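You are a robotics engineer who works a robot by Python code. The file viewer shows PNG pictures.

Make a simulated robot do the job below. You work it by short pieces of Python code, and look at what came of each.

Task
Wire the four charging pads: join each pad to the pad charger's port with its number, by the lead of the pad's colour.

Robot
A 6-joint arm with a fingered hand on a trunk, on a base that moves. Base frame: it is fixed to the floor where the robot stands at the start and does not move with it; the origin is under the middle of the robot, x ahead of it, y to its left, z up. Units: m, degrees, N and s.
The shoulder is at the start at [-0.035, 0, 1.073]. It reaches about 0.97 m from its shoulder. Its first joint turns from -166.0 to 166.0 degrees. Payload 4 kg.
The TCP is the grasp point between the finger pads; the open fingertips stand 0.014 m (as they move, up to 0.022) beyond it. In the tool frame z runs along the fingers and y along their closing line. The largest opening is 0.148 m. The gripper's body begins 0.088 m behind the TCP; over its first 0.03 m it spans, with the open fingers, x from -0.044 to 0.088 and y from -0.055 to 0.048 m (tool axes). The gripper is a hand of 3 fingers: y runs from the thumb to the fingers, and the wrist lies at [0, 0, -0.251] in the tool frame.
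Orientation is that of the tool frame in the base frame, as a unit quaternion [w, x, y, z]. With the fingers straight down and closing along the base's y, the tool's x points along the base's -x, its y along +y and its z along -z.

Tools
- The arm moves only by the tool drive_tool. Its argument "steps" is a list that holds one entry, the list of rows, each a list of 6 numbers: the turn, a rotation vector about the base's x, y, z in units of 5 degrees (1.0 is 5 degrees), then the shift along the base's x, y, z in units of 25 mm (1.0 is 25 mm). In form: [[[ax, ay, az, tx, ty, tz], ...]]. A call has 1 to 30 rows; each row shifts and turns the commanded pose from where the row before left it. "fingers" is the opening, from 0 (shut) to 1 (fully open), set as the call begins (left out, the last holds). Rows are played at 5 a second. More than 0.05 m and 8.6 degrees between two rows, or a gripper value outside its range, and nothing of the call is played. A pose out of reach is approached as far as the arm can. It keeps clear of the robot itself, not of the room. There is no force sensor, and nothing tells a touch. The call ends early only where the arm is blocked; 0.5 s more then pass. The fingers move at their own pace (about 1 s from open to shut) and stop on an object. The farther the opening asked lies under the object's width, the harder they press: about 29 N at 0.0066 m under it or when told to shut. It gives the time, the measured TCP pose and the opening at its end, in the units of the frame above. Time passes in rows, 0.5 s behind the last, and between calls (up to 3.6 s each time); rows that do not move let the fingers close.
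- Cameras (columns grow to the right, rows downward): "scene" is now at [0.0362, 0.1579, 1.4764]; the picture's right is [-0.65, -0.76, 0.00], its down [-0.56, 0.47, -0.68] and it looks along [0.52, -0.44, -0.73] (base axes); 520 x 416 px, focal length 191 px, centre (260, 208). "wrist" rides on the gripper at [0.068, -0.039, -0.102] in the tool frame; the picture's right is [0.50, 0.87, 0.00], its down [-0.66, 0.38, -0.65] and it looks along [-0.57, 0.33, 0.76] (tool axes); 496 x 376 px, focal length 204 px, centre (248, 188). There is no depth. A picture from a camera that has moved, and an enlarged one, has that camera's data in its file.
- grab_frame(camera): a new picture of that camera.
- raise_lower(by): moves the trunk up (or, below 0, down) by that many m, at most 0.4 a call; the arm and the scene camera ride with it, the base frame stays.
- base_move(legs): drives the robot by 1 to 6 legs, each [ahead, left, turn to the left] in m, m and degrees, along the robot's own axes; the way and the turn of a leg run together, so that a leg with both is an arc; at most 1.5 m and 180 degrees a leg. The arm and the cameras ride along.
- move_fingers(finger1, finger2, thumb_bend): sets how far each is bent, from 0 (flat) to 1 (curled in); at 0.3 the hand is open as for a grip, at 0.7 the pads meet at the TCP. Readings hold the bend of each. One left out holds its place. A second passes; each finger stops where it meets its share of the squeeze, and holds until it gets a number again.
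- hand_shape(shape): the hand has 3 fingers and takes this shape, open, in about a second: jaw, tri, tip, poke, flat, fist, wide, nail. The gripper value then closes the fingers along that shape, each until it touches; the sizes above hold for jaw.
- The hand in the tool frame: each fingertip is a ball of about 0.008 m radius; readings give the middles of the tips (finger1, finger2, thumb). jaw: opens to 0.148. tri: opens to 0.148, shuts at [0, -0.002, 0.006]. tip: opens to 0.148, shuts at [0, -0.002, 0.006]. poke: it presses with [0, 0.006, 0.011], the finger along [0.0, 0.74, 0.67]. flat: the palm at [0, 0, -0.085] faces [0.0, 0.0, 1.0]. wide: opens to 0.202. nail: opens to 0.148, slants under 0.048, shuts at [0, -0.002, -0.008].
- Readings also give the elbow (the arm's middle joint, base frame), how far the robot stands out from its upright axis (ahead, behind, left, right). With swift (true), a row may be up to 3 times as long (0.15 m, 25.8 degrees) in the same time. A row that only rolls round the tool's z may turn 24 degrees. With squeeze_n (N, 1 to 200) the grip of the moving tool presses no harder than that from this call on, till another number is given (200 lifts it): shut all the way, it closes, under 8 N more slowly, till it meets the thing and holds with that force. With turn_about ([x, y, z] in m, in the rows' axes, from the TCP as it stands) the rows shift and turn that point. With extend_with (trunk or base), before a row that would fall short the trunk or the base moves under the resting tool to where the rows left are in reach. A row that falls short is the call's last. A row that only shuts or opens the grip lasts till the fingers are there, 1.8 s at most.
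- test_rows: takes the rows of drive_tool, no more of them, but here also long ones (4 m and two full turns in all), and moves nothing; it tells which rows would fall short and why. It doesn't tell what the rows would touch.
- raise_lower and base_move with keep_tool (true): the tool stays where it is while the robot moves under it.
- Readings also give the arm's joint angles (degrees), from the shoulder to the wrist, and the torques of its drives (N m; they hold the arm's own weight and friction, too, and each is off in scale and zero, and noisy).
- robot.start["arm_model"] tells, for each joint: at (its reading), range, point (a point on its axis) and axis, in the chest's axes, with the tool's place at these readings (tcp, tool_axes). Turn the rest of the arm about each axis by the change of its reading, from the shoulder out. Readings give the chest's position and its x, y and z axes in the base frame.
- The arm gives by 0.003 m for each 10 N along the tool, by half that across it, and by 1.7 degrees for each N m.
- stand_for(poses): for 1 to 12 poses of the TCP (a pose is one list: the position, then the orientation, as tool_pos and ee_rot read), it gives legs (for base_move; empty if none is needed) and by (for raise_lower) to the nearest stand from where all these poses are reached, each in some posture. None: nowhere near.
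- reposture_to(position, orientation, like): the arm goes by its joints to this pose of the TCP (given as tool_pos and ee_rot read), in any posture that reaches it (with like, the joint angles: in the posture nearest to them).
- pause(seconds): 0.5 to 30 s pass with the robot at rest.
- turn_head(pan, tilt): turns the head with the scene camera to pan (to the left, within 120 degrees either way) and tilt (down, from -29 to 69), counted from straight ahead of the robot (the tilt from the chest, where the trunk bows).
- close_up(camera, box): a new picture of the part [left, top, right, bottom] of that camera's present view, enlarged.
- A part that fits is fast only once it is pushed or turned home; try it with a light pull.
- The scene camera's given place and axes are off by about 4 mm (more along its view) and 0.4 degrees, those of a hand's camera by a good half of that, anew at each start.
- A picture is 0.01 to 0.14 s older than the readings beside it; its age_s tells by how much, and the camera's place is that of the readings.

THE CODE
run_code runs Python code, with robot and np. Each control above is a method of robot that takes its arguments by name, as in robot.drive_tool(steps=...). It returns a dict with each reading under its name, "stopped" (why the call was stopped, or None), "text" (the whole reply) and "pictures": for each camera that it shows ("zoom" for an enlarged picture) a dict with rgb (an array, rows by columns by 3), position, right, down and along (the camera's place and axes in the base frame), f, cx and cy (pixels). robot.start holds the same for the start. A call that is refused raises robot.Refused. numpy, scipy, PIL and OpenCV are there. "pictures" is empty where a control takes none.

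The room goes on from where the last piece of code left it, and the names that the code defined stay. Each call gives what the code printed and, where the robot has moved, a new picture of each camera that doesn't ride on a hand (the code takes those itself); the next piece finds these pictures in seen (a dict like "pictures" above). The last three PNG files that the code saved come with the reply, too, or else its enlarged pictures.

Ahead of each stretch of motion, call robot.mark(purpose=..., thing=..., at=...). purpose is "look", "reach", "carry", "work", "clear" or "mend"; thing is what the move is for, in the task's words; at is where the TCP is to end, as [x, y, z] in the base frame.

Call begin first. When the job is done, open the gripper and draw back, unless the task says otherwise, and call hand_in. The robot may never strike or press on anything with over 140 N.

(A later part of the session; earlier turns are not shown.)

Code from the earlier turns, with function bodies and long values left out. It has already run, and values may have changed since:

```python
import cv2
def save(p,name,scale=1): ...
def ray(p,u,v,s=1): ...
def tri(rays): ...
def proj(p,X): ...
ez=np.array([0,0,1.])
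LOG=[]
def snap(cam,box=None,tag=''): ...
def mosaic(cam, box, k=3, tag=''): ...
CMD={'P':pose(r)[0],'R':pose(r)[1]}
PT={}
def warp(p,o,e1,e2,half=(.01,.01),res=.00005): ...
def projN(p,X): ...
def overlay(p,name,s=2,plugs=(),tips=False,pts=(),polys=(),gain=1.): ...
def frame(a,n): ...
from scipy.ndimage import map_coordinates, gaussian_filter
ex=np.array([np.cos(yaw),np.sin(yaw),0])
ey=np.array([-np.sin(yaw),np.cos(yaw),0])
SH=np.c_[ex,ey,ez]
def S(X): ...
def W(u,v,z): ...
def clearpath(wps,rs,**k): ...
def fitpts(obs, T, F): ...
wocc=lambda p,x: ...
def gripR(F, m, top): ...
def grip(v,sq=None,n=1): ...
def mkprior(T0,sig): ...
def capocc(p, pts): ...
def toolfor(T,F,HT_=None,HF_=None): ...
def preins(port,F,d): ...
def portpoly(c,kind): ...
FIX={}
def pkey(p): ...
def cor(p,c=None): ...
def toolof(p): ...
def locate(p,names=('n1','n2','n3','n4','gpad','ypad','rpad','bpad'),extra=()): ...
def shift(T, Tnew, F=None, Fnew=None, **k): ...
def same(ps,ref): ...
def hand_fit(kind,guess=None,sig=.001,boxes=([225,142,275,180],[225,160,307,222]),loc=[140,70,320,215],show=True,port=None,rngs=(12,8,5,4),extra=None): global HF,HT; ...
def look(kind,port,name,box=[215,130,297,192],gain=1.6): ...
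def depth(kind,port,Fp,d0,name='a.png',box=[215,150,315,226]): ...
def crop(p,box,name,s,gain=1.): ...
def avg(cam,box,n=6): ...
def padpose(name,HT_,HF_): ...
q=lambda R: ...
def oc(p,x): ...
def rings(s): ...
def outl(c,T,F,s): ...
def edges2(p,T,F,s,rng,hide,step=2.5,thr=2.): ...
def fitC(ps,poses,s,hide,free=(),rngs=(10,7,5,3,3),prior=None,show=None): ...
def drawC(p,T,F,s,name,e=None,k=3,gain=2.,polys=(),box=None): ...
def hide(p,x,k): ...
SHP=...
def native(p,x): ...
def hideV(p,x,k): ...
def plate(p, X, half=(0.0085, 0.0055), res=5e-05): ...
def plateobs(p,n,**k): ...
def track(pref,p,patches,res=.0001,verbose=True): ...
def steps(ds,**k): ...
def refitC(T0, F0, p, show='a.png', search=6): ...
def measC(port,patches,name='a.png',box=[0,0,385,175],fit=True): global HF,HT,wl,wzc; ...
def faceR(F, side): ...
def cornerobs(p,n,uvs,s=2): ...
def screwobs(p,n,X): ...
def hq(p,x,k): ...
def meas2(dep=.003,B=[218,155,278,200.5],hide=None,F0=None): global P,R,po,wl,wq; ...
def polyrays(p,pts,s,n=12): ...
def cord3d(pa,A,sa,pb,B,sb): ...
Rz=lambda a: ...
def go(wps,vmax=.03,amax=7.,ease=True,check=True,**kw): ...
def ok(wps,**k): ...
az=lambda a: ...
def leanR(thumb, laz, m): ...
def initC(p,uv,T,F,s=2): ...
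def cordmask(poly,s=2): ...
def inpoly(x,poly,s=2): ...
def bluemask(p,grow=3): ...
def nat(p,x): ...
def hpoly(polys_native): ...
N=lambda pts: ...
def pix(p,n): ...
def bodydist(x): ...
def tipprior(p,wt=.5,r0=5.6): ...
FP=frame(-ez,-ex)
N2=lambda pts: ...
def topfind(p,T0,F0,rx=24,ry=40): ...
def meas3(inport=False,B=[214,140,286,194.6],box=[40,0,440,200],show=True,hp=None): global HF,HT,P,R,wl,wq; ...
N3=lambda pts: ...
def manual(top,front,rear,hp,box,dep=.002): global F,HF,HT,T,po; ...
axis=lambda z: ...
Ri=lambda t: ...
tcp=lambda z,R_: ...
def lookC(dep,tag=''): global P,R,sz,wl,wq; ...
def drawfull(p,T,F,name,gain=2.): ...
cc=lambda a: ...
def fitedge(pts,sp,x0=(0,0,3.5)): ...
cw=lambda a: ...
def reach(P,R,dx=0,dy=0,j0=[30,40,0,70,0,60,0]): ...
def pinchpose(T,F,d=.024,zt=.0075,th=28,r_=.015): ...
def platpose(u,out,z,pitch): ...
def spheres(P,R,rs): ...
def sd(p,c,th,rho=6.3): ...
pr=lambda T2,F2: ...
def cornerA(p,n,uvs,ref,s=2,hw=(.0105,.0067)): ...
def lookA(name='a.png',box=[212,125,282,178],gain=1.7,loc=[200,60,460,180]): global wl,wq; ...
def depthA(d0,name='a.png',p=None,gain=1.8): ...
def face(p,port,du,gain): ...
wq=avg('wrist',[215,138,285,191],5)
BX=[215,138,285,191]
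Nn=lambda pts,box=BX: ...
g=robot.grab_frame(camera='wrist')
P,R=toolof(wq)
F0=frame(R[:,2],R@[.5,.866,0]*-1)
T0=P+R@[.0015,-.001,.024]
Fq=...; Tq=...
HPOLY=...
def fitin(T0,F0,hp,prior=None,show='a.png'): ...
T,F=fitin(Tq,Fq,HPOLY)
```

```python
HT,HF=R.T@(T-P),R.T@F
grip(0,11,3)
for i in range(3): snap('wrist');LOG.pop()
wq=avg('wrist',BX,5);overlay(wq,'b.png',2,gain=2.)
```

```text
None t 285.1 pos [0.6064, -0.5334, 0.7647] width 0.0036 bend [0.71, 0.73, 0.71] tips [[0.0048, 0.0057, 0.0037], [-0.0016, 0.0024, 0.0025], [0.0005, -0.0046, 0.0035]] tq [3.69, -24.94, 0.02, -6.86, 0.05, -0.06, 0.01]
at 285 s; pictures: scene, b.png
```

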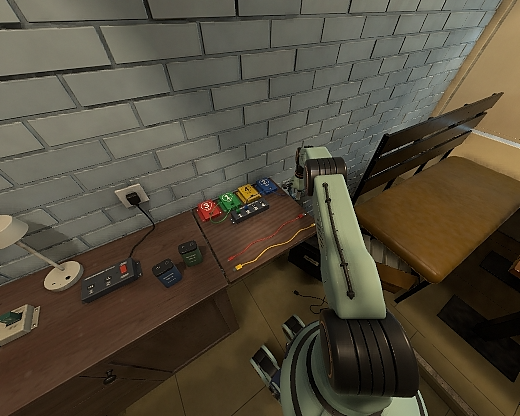

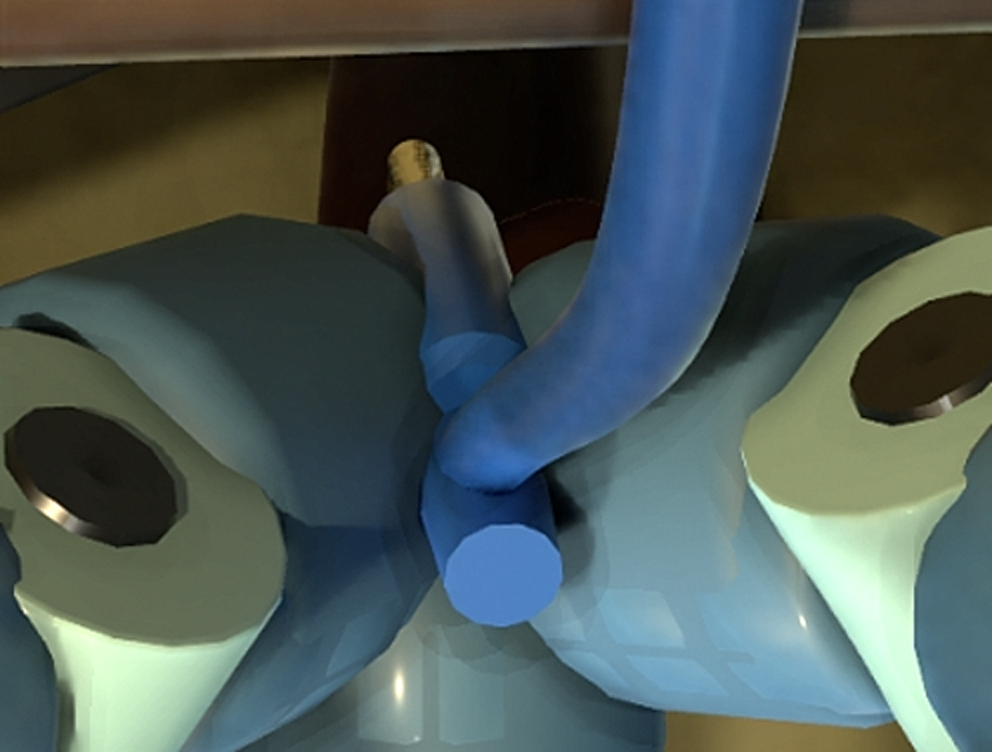

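```python
wq=avg('wrist',BX,5)
P,R=toolof(wq)
Tq,Fq=fitpts([(wq,pix(wq,Nn((503,574))),(0,0,-.0327)),(wq,pix(wq,Nn((435,180))),(-.00545,0,-.0077)),(wq,pix(wq,Nn((472,333))),(-.00545,0,-.0228)),(wq,pix(wq,Nn((413,140))),(-.00405,0,0))],P+R@HT,R@HF)
HPOLY=[Nn(h) for h in ([(0,210),(350,215),(430,265),(428,340),(452,410),(425,490),(440,600),(460,752),(0,752)],[(508,275),(600,225),(992,205),(992,752),(520,752),(562,600),(560,480),(435,480),(440,410),(522,345)],[(590,0),(820,0),(700,380),(520,500),(435,460),(560,300)])]
T,F=fitin(Tq,Fq,HPOLY);overlay(wq,'b.png',2,gain=2.)
HT,HF=R.T@(T-P),R.T@F
PORT=PT['bpad'];Ph,Rh=toolfor(PORT+ez*.016,FP);print(S(Ph),SH.T@Rh,reach(Ph,Rh,j0=[35,65,0,35,10,70,0]))
Rc=CMD['R']
wps=[(W(.668,-.45,.80),Rc),(W(.655,-.43,.86),Rc),(W(.615,-.37,.885),Rc),(W(.68,-.337,.88),Rh),(Ph,Rh)]
print(clearpath(wps,[.007]*3,vmax=.025),ok(wps,vmax=.025))
```

```text
pts fit [ 0.6046 -0.5288  0.7413] a [-0.129  -0.0481 -0.9905] n [-0.9741  0.193   0.1175] res mm [-0.   0.  -0.1 -0.   0.1  0.   0.1  0. ]
med res 0.21 n 170 {}
HT [ 3.34 -3.55 20.96] HF [[-0.87, -0.467, -0.155], [0.479, -0.876, -0.05], [-0.113, -0.118, 0.987]] tips [[5.1, -6.8, -17.7], [9.2, -0.7, -17.7], [3.9, 4.3, -16.7]]
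[ 0.7552 -0.3479  0.8605] [[ 0.4672  0.8763  0.118 ]
 [ 0.8704 -0.4792  0.1126]
 [ 0.1552  0.0501 -0.9866]] ([35.0, 58.0, 0.0, 45.0, 16.0, 67.0, -4.0], np.float64(0.0))
[(np.float64(10.4), 'mj2', 'shelf', 0), (np.float64(18.1), 'l2', 'shelf', 1), (np.float64(24.9), 'tip1', 'bpad', 14)] every row is in reach
at 285 s; pictures: scene, a.png, b.png
```

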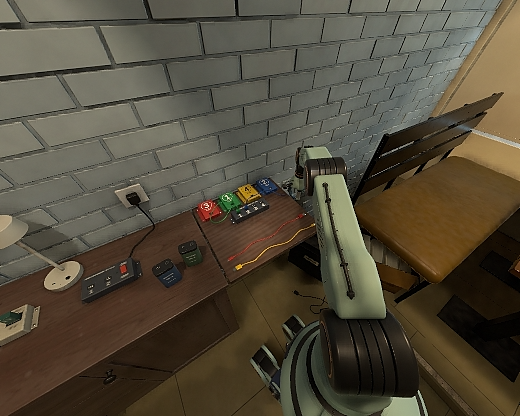

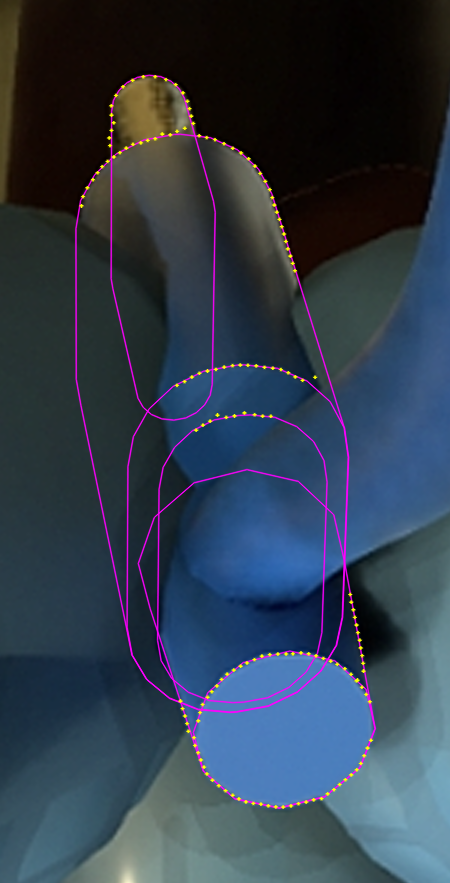

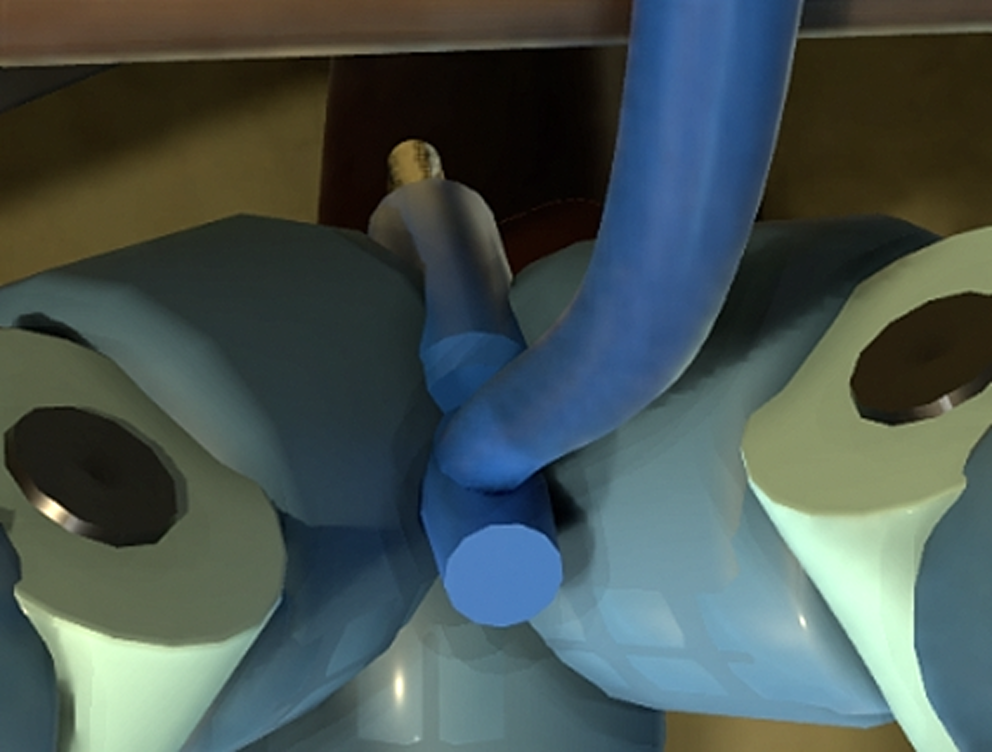

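```python
robot.mark(purpose="carry",thing="blue lead, small plug",at=[float(x) for x in Ph])
go(wps,vmax=.025)
for i in range(3): snap('wrist');LOG.pop()
w=snap('wrist');overlay(w,'a.png',2,polys=[portpoly(PORT,'C')],gain=1.3)
sq=mosaic('scene',[210,150,330,240],6);save(sq,'b.png',1.4)
wq=avg('wrist',[205,112,295,180],5);overlay(wq,'c.png',2,polys=[portpoly(PORT,'C')],gain=1.6)
```

```text
rows 14 t 288.3 pos [ 0.7026 -0.4466  0.8591] err mm [ 0.5 -1.2 -1.4] deg [-0.18  0.14 -0.1 ] j [34.7, 57.5, 0.0, 44.7, 15.3, 67.2, -3.6] tq [3.4, -25.46, 0.11, -7.01, 0.24, -0.16, 0.0] bend [0.71, 0.73, 0.71] tips [[0.0048, 0.0057, 0.0037], [-0.0016, 0.0024, 0.0025], [0.0005, -0.0046, 0.0035]]
at 288 s; pictures: scene, a.png, b.png, c.png
```

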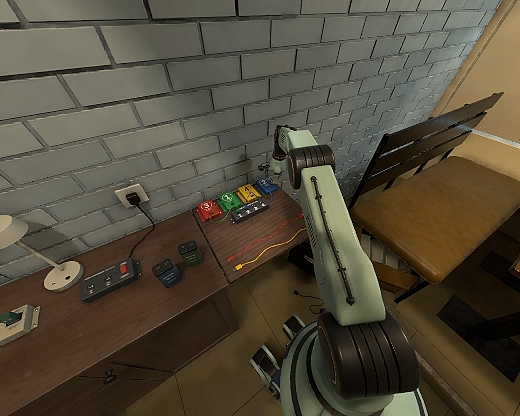

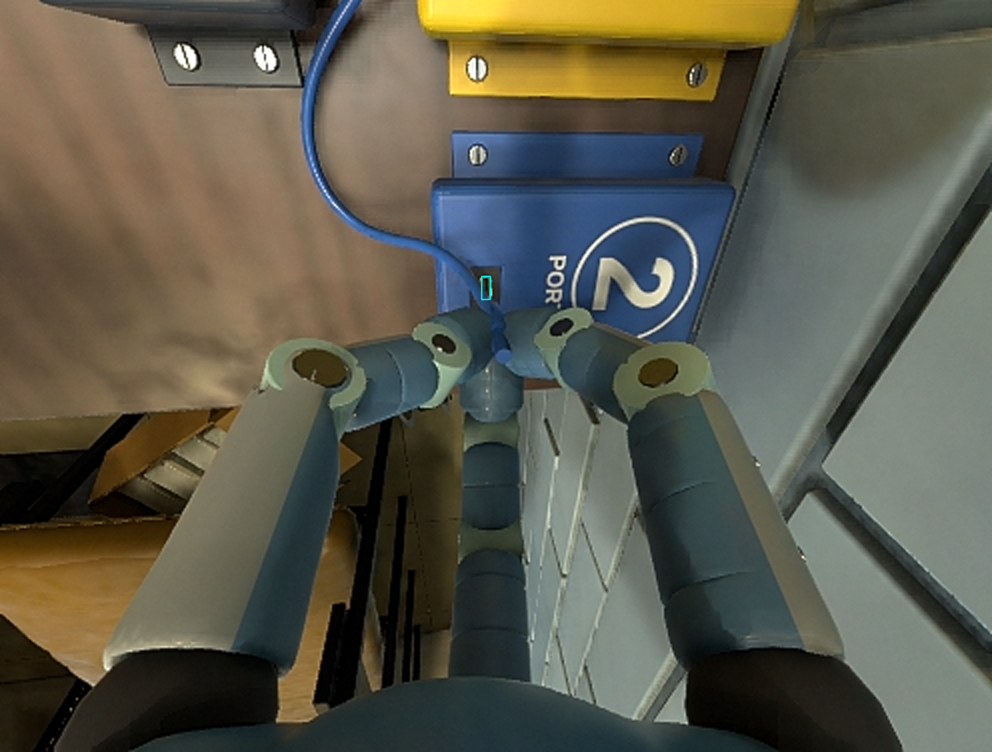

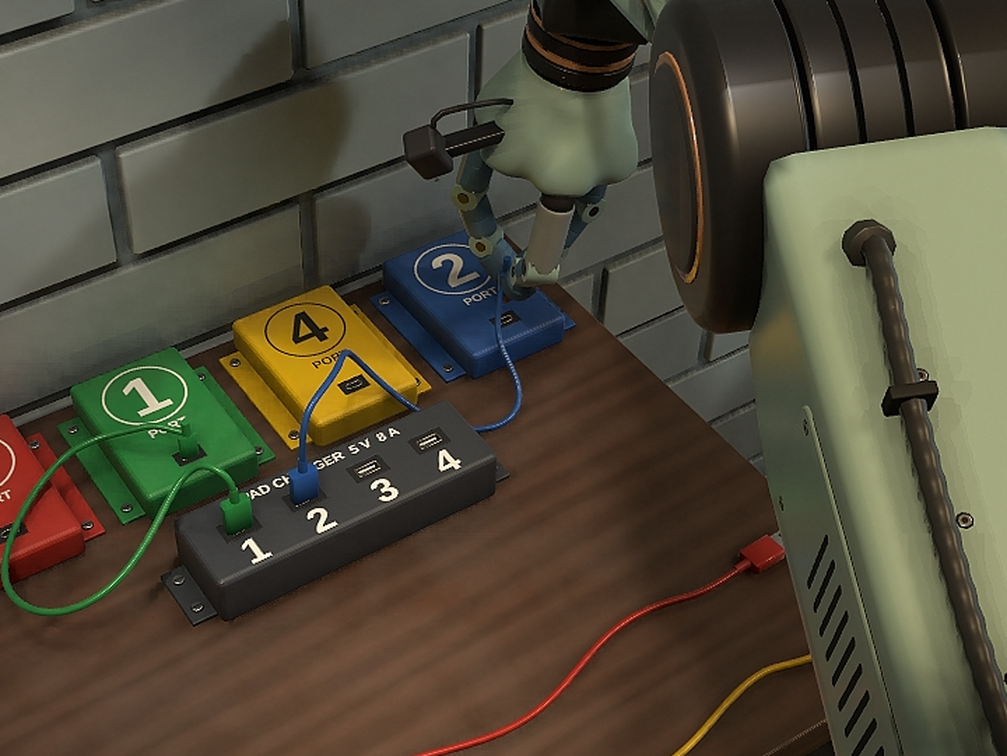

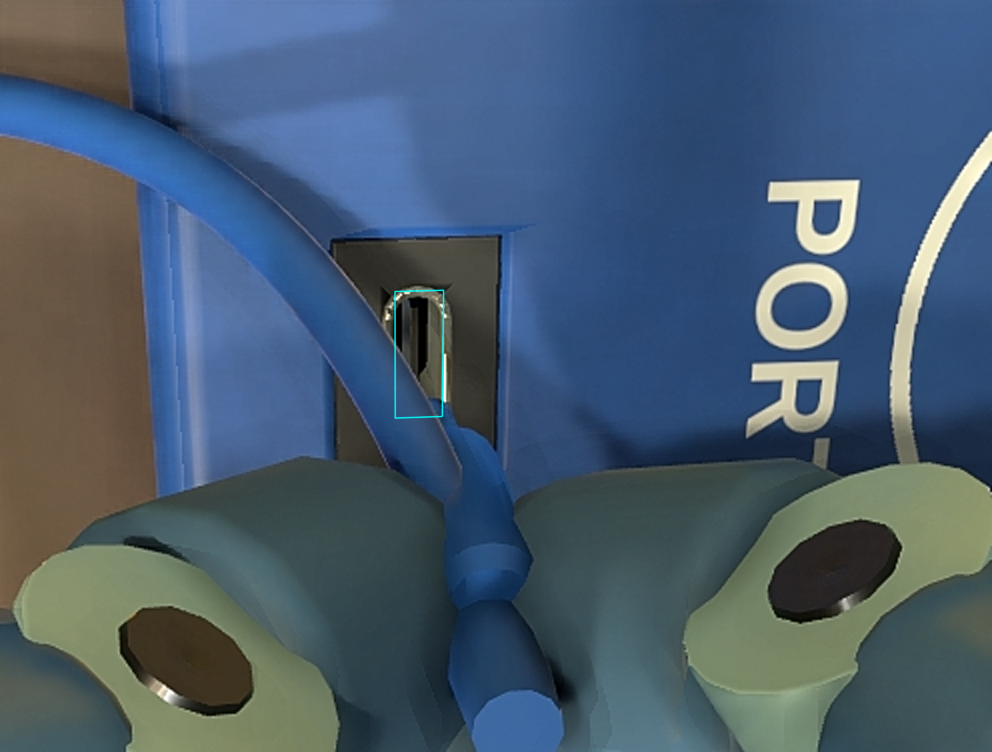

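```python
wq=avg('wrist',[225,135,275,173],6);overlay(wq,'a.png',2,polys=[portpoly(PORT,'C')],gain=2.)
u=projN(cor(snap('scene')),PORT+ez*.015)
sq=avg('scene',[u[0]-12,u[1]-9.6,u[0]+12,u[1]+9.6],8);overlay(sq,'b.png',2,gain=2.2)
```

```text
at 288 s; pictures: a.png, b.png
```

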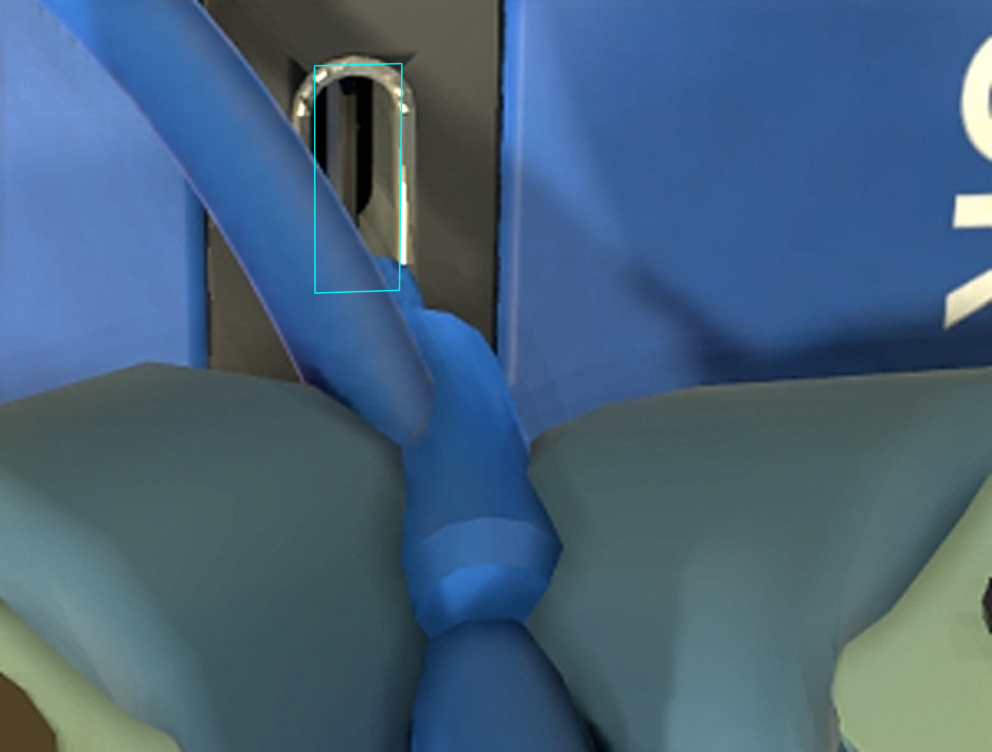

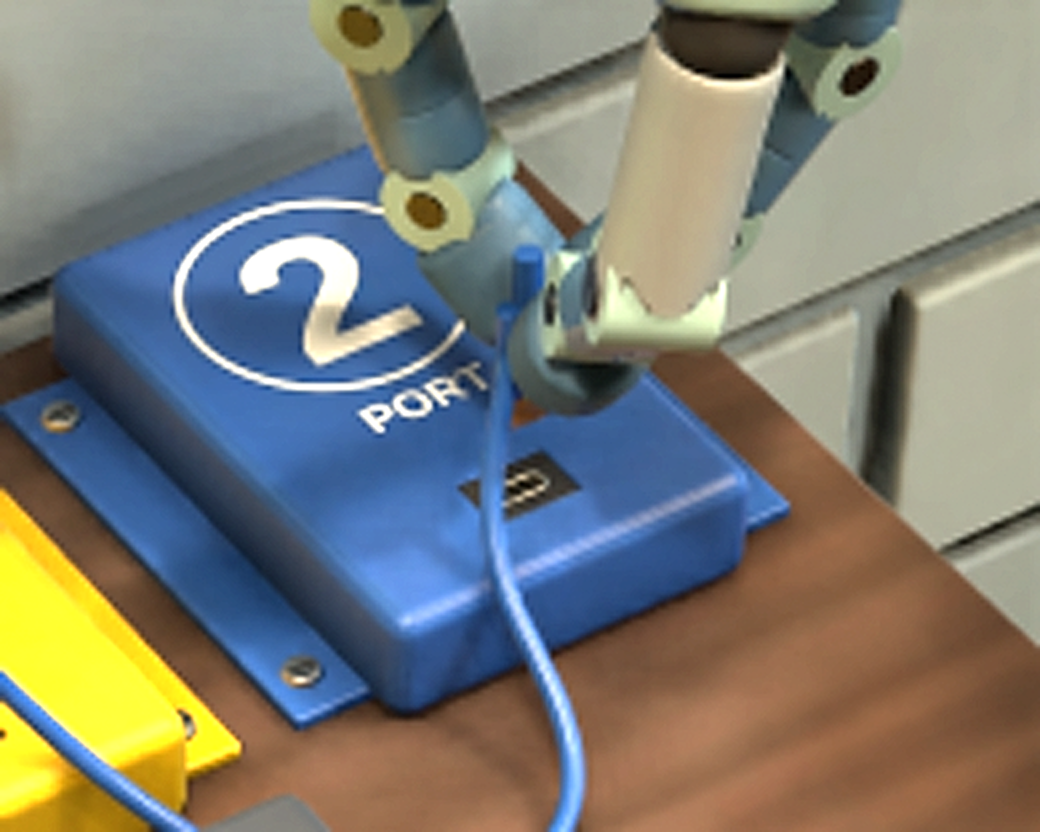

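```python
wl=mosaic('wrist',[130,20,380,190],6,'loc');wq=avg('wrist',BX,6);wp=avg('wrist',[225,125,265,155.3],6);same([wq,wp],wl)
crop(wp,[0,0,496,376],'a.png',2,2.)
sl=mosaic('scene',[195,165,305,235],6,'loc');same([sq],sl);locate(sl,names=('n1','n2','n3','n4','ypad','rpad'))
overlay(sq,'b.png',2,gain=2.2,polys=[PORT+np.array([ey*a*.0085+ex*b*.0055 for a,b in((1,1),(1,-1),(-1,-1),(-1,1))])],pts=[PT['bs1'],PT['bs2']])
crop(wq,[0,0,496,376],'c.png',2,2.)
print([(k,projN(cor(wl),PT[k])/6+[130,20]) for k in ('bs1','bs2','ys1','ys2')])
```

```text
located by ['n1', 'n2', 'n3', 'ypad'] shift mm [0.63 0.03 0.11] [ 0.05 -0.   -0.04] res [-0.02 -0.02 -0.01 -0.04  0.02  0.03  0.01  0.03]
[('bs1', array([237.7267,  74.0741])), ('bs2', array([340.2143,  76.9705])), ('ys1', array([ 238.0183, -232.2798])), ('ys2', array([ 407.1921, -202.6863]))]
at 288 s; pictures: a.png, b.png, c.png
```

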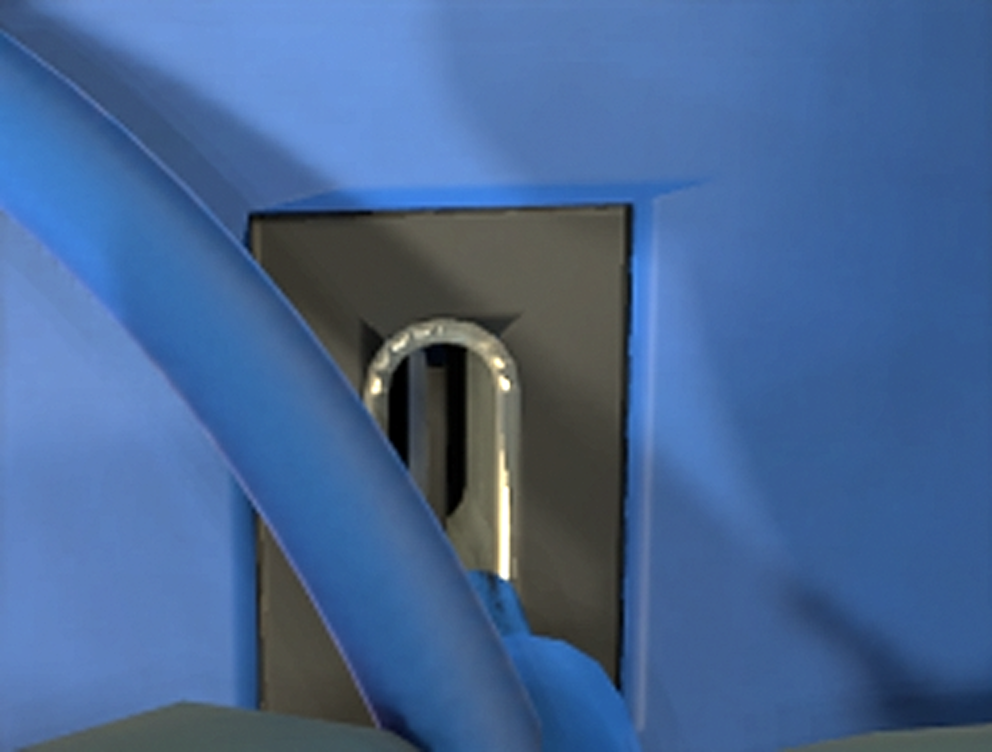

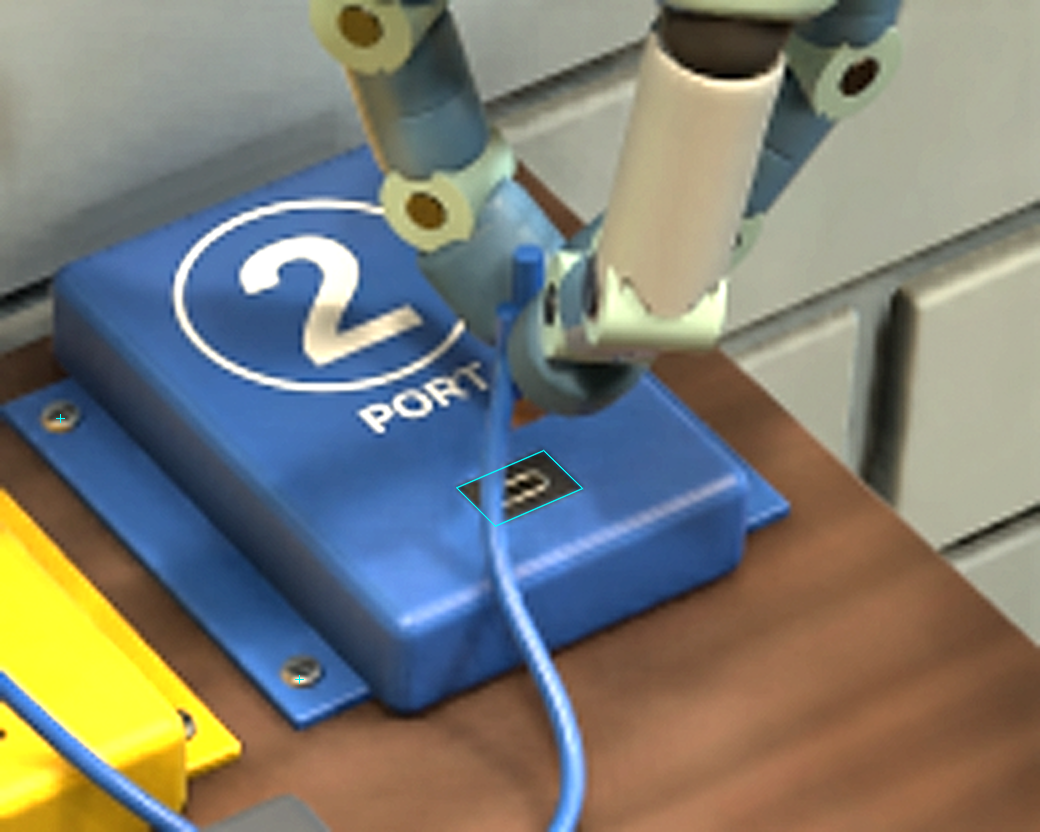

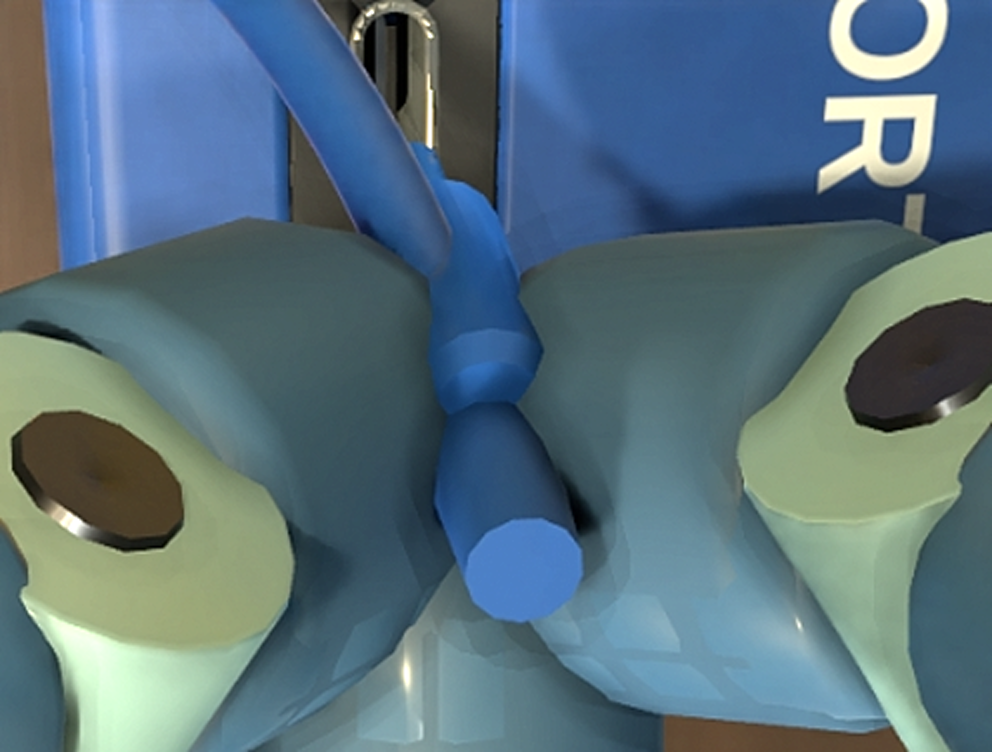

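```python
HWC=(.0085,.0055)
ws=avg('wrist',[225,62,355,160],3);same([ws],wl)
def scr(p,n):
    im=warp(p,PT[n],ey,ex,(.007,.007),.0001).astype(np.float32);v=gaussian_filter(im[...,0]/(im[...,2]+8),1);m=(v>.75).astype(np.uint8)
    m=cv2.morphologyEx(m,cv2.MORPH_CLOSE,np.ones((9,9),np.uint8));cs,_=cv2.findContours(m,cv2.RETR_EXTERNAL,cv2.CHAIN_APPROX_NONE)
    c=min([c for c in cs if cv2.contourArea(c)>300],key=lambda c:np.linalg.norm(c[:,0].mean(0)-70));(x,y),rad=cv2.minEnclosingCircle(c);print(n,round(rad*.1,2),x,y)
    return (n,PT[n],proj(cor(p),PT[n]+ey*(x+.5-70)*1e-4+ex*(y+.5-70)*1e-4))
FIX.pop(pkey(wl),None)
ob=cornerA(wp,'bpad',[(252,214),(628,205)],wl,hw=HWC)
locate(wl,names=(),extra=ob+[scr(wl,'bs1'),scr(wl,'bs2')])
locate(wl,names=(),extra=ob*6+[scr(wl,'bs1'),scr(wl,'bs2')])
WREF=wl;PATCH=[('bs1',PT['bs1'],(.006,.006)),('bs2',PT['bs2'],(.006,.006)),('port',PORT+ex*.024+ey*.006,(.008,.006)),('two',PORT+ex*.058+ey*.004,(.012,.012)),('ys',PT['bs1']+ey*.0225,(.006,.006)),('ys2',PT['bs2']+ey*.0225,(.006,.006))]
X,e=tri([ray(cor(wq),524,570,2),ray(cor(sq),529,253,2)]);print('top',S(X-PORT)*1000,e)
P,R=toolof(wq)
Tq,Fq=fitpts([(wq,pix(wq,Nn((524,570))),(0,0,-.0327)),(wq,pix(wq,Nn((444,180))),(-.00545,0,-.0077)),(wq,pix(wq,Nn((483,329))),(-.00545,0,-.0228)),(wq,pix(wq,Nn((412,143))),(-.00405,0,0))]+[(sq,np.array([529,253])/2,(0,0,-.0327))]*6,P+R@HT,R@HF)
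HPOLY=[Nn(h) for h in ([(0,210),(350,215),(440,265),(438,340),(456,410),(442,490),(470,600),(480,752),(0,752)],[(515,275),(600,225),(992,205),(992,752),(540,752),(585,600),(575,480),(518,405),(535,345)],[(200,0),(335,0),(460,230),(445,280),(350,235)])]
T,F=fitin(Tq,Fq,HPOLY,prior=lambda i,T,F:np.tile((T-F[:,2]*.0327-X)/.0003,8))
print(S(T-PORT)*1000,(SH.T@F).round(3));drawC(sq,T,F,SHP,'b.png',k=6,gain=2.5)
```

```text
bs1 2.98 48.31066131591797 77.81149291992188
bs2 3.08 62.546630859375 65.360107421875
located by ['bpad', 'bpad', 'bs1', 'bs2'] shift mm [0.83 1.63 2.57] [ 0.08  0.42 -0.31] res [ 0.53  0.29  0.49  0.26 -0.64 -0.97 -0.27  0.45]
bs1 3.01 61.905086517333984 74.9481430053711
bs2 3.13 72.48216247558594 70.80796813964844
located by ['bpad', 'bpad', 'bpad', 'bpad', 'bpad', 'bpad', 'bpad', 'bpad', 'bpad', 'bpad', 'bpad', 'bpad', 'bs1', 'bs2'] shift mm [1.61 1.38 2.73] [ 0.12  0.64 -0.16] res [ 0.14  0.06  0.1   0.07  0.14  0.06  0.1   0.07  0.14  0.06  0.1   0.07
  0.14  0.06  0.1   0.07  0.14  0.06  0.1   0.07  0.14  0.06  0.1   0.07
 -0.88 -1.22 -0.4   0.47]
top [ 0.9462 -0.2679 47.4417] [8.948940656196558e-05, 8.94894065618224e-05]
pts fit [ 0.7036 -0.439   0.839 ] a [-0.0371 -0.0013 -0.9993] n [-0.991   0.1288  0.0366] res mm [-0.  -0.1 -0.3  0.   0.2  0.   0.2 -0.   0.  -0.   0.  -0.   0.  -0.
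  0.  -0.   0.  -0.   0.  -0. ]
med res 0.47 n 185 {}
HT [ 2.2  -3.01 23.2 ] HF [[-0.873, -0.459, -0.164], [0.476, -0.876, -0.079], [-0.107, -0.147, 0.983]] tips [[4.0, -5.9, -20.3], [8.1, 0.1, -20.2], [2.8, 5.1, -19.0]]
[-0.5138 -0.1764 14.8721] [[-0.007 -0.999 -0.045]
 [-1.     0.007  0.002]
 [-0.002  0.045 -0.999]]
at 288 s; pictures: a.png, b.png
```

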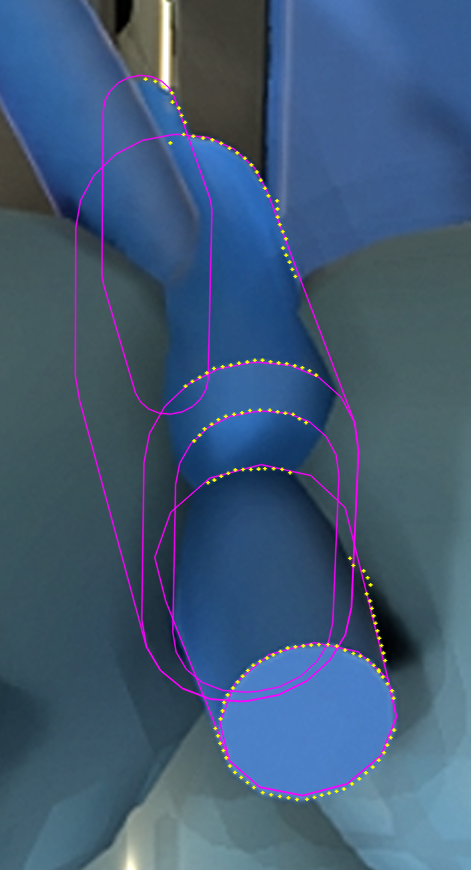

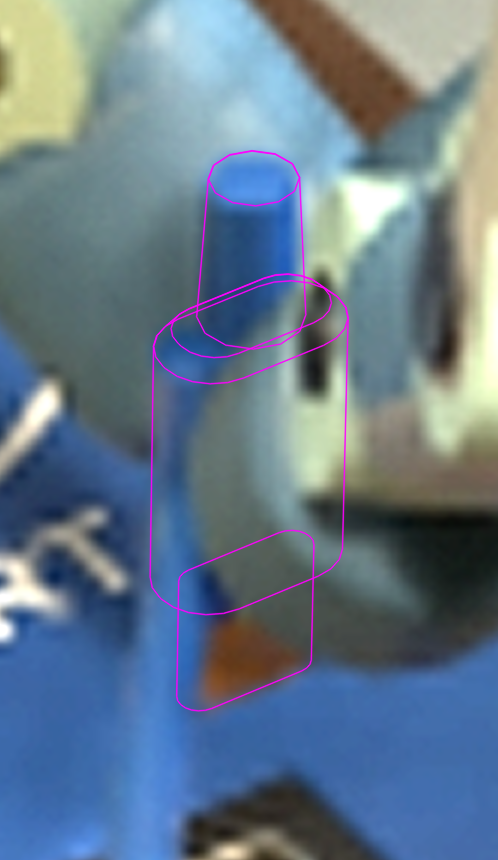

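```python
HT,HF=R.T@(T-P),R.T@F
shift(T,PORT+ez*.002,F,FP,vmax=.006)
def lookB(names=('a.png','b.png')):
    global wl,wq,sq,P,R
    for i in range(3): snap('wrist');LOG.pop()
    wq=avg('wrist',BX,5);wl=mosaic('wrist',[130,20,400,200],5,'loc');same([wq],wl);track(WREF,wl,PATCH);P,R=toolof(wl)
    T,F=P+R@HT,R@HF;print('tip-port if the grip is unchanged',S(T-PORT)*1000,(SH.T@F).round(3).tolist())
    u=projN(cor(sl),PORT+ez*.014)/6+[195,165];sq=avg('scene',[u[0]-8,u[1]-6.4,u[0]+8,u[1]+6.4],8)
    drawfull(wq,T,F,names[0]);drawfull(sq,T,F,names[1]);return T,F
T,F=lookB()
```

```text
rows 3 t 289.3 pos [ 0.7028 -0.4443  0.8458] err mm [ 1.1  0.9 -1.8] deg [-0.08 -0.21 -0.06] j [35.0, 56.1, 0.0, 50.2, 17.7, 61.1, -6.7] tq [3.21, -24.61, 0.06, -6.79, 0.29, -0.19, -0.02] bend [0.71, 0.73, 0.71] tips [[0.0048, 0.0057, 0.0037], [-0.0016, 0.0024, 0.0025], [0.0005, -0.0046, 0.0035]]
located by ['bs1', 'bs2', 'port', 'two', 'ys', 'ys2'] shift mm [-0.03  0.5   1.  ] [-0.05  0.17 -0.02] res [-0.03 -0.01 -0.11 -0.    0.17  0.09  0.08  0.05  0.02 -0.13 -0.09  0.02]
located by ['bs1', 'bs2', 'port', 'two', 'ys', 'ys2'] shift mm [-0.05  0.5   0.99] [-0.05  0.16 -0.02] res [-0.02 -0.01 -0.11  0.    0.16  0.09  0.08  0.03  0.01 -0.12 -0.08  0.02]
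[('bs1', 0.98), ('bs2', 0.98), ('port', 0.98), ('two', 0.98), ('ys', 0.99), ('ys2', 0.96)]
tip-port if the grip is unchanged [1.3955 0.404  1.3454] [[0.003, -1.0, 0.012], [-1.0, -0.003, 0.0], [-0.0, -0.012, -1.0]]
at 289 s; pictures: scene, a.png, b.png
```

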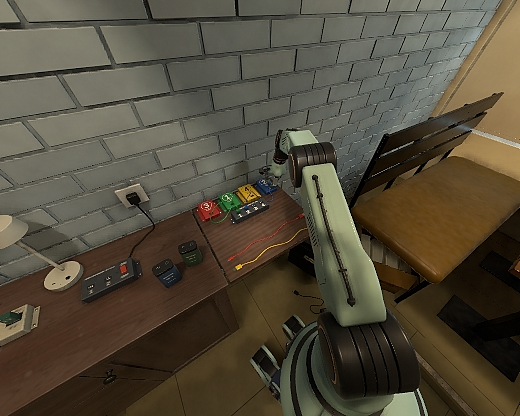

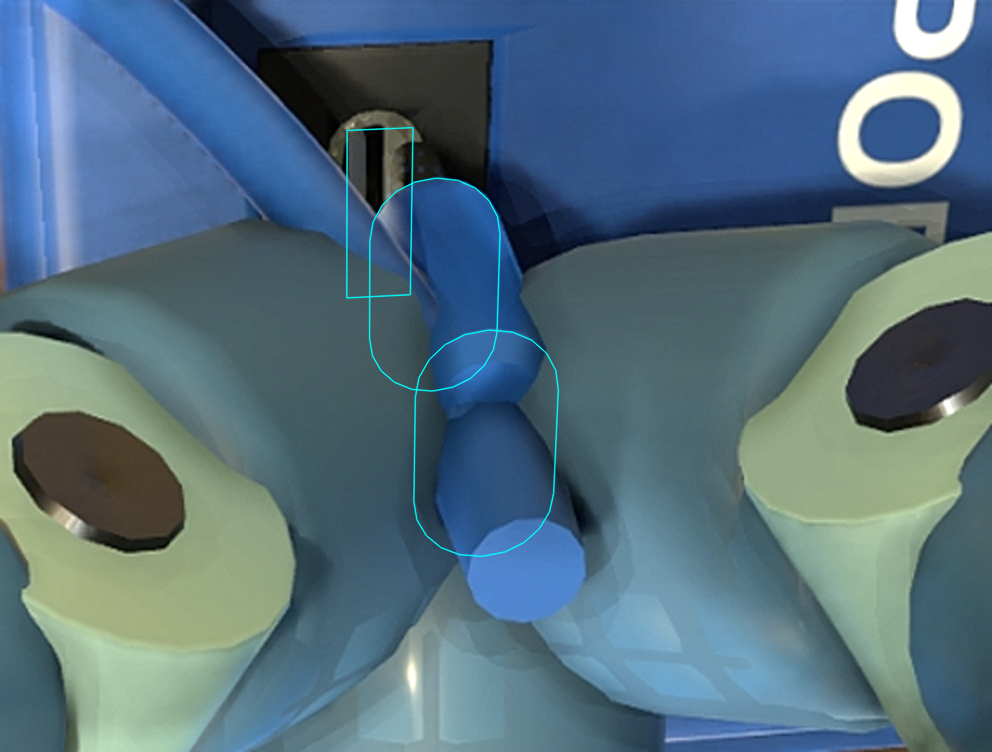

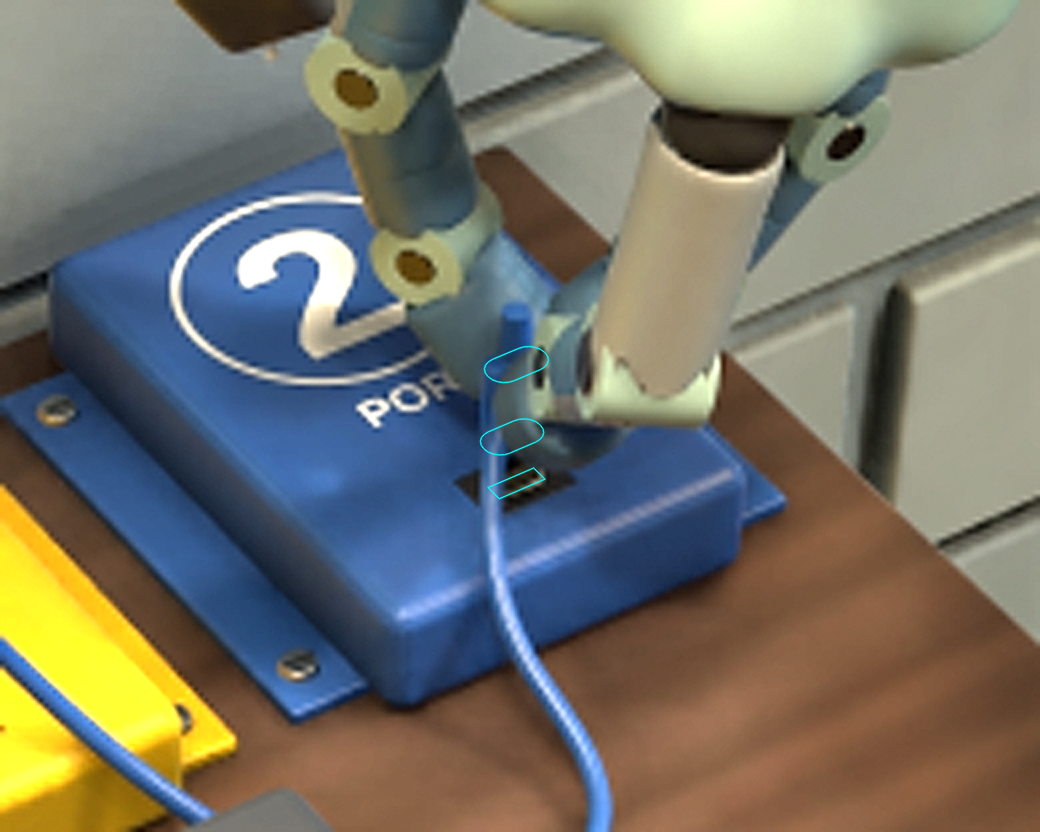

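```python
robot.mark(purpose="work",thing="blue lead, small plug into the blue pad",at=[float(x) for x in CMD['P']-ez*.01])
steps([-ex*.0015-ey*.0004,-ez*.001])
T,F=lookB()
```

```text
None t 289.8 [0.7006, -0.446, 0.8476] tq [3.15, -24.34, 0.38, -7.02, 0.2, -0.13, -0.01] tips [[0.0048, 0.0057, 0.0037], [-0.0016, 0.0024, 0.0025], [0.0005, -0.0046, 0.0035]]
located by ['bs1', 'bs2', 'port', 'two', 'ys', 'ys2'] shift mm [0.04 0.86 1.86] [-0.06  0.21 -0.07] res [-0.04 -0.02 -0.13  0.    0.21  0.09  0.08  0.08  0.03 -0.17 -0.11  0.03]
located by ['bs1', 'bs2', 'port', 'two', 'ys', 'ys2'] shift mm [0.   0.86 1.82] [-0.07  0.19 -0.06] res [-0.04 -0.02 -0.12  0.02  0.18  0.1   0.1   0.03  0.02 -0.16 -0.09  0.04]
[('bs1', 0.96), ('bs2', 0.98), ('port', 0.99), ('two', 0.99), ('ys', 0.98), ('ys2', 0.97)]
tip-port if the grip is unchanged [-0.9193 -0.1903  1.3663] [[0.004, -1.0, 0.014], [-1.0, -0.004, 0.001], [-0.001, -0.014, -1.0]]
at 290 s; pictures: scene, a.png, b.png
```

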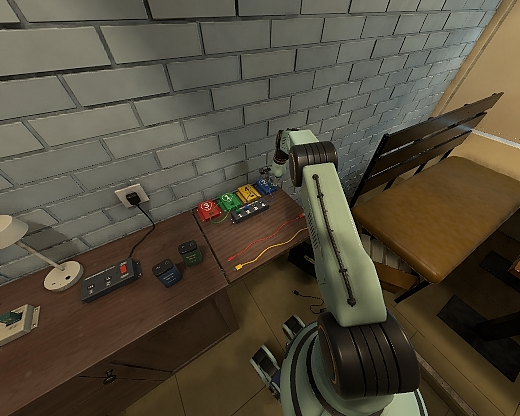

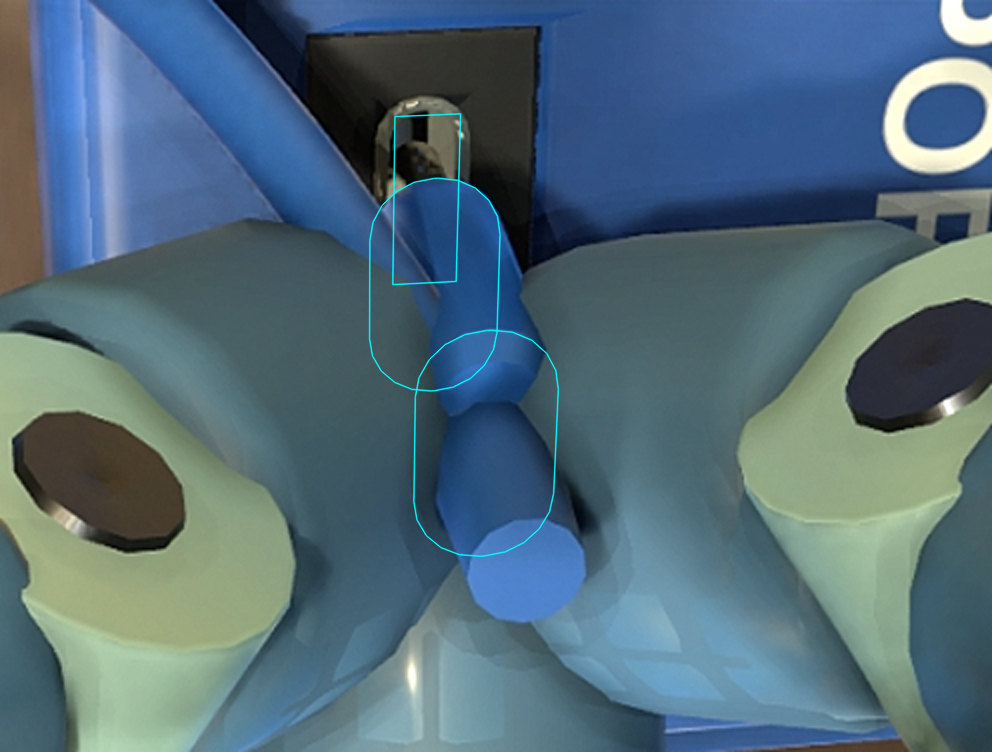

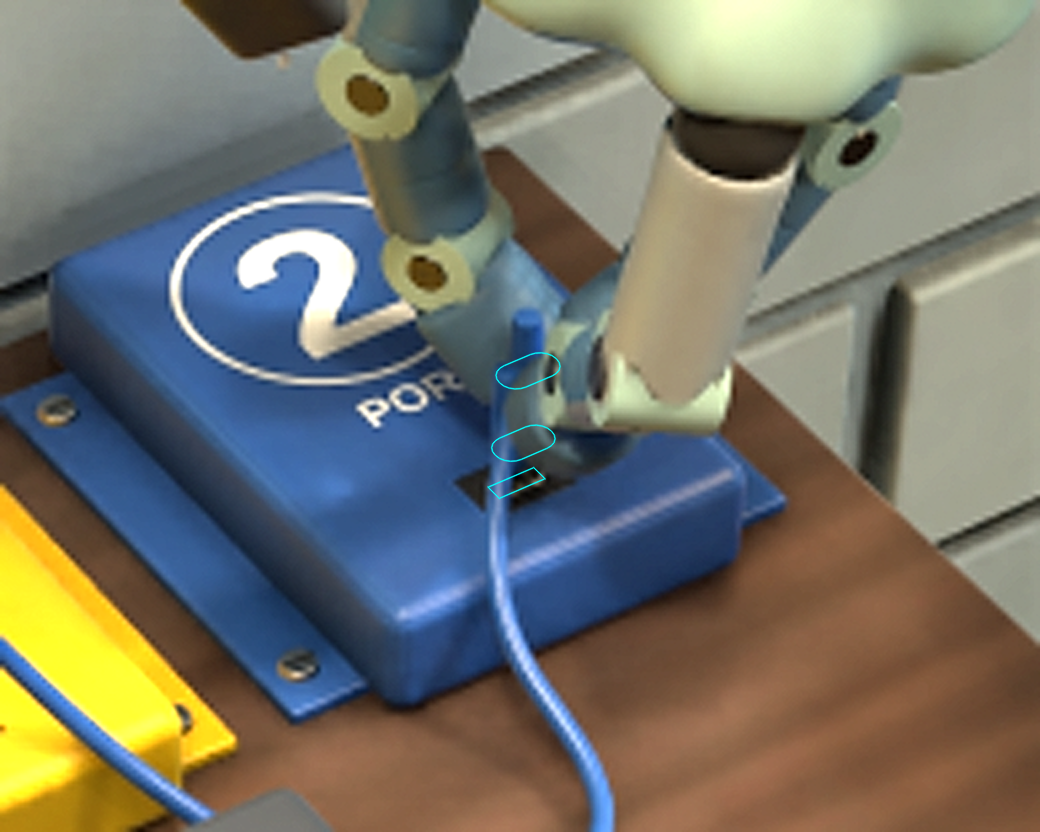

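```python
steps([ex*.0004+ey*.0001-ez*.0008,-ez*.0008])
T,F=lookB()
```

```text
None t 290.4 [0.7016, -0.4452, 0.8454] tq [3.3, -22.97, 0.25, -6.88, 0.25, 0.01, -0.04] tips [[0.0048, 0.0057, 0.0037], [-0.0021, 0.0013, 0.002], [0.0005, -0.0046, 0.0035]]
located by ['bs1', 'bs2', 'port', 'two', 'ys', 'ys2'] shift mm [-0.2   1.97  1.03] [-0.04  0.2   0.03] res [-0.02  0.01 -0.13 -0.01  0.2   0.11  0.07  0.03  0.01 -0.14 -0.09  0.01]
located by ['bs1', 'bs2', 'port', 'two', 'ys', 'ys2'] shift mm [-0.21  1.98  1.02] [-0.05  0.2   0.03] res [-0.02 -0.   -0.13 -0.    0.19  0.11  0.08  0.02  0.01 -0.13 -0.09  0.02]
[('bs1', 0.96), ('bs2', 0.97), ('port', 0.97), ('two', 0.98), ('ys', 0.98), ('ys2', 0.96)]
tip-port if the grip is unchanged [-0.4424  0.3859 -0.2144] [[0.004, -1.0, 0.014], [-1.0, -0.004, -0.001], [0.001, -0.014, -1.0]]
at 290 s; pictures: scene, a.png, b.png
```

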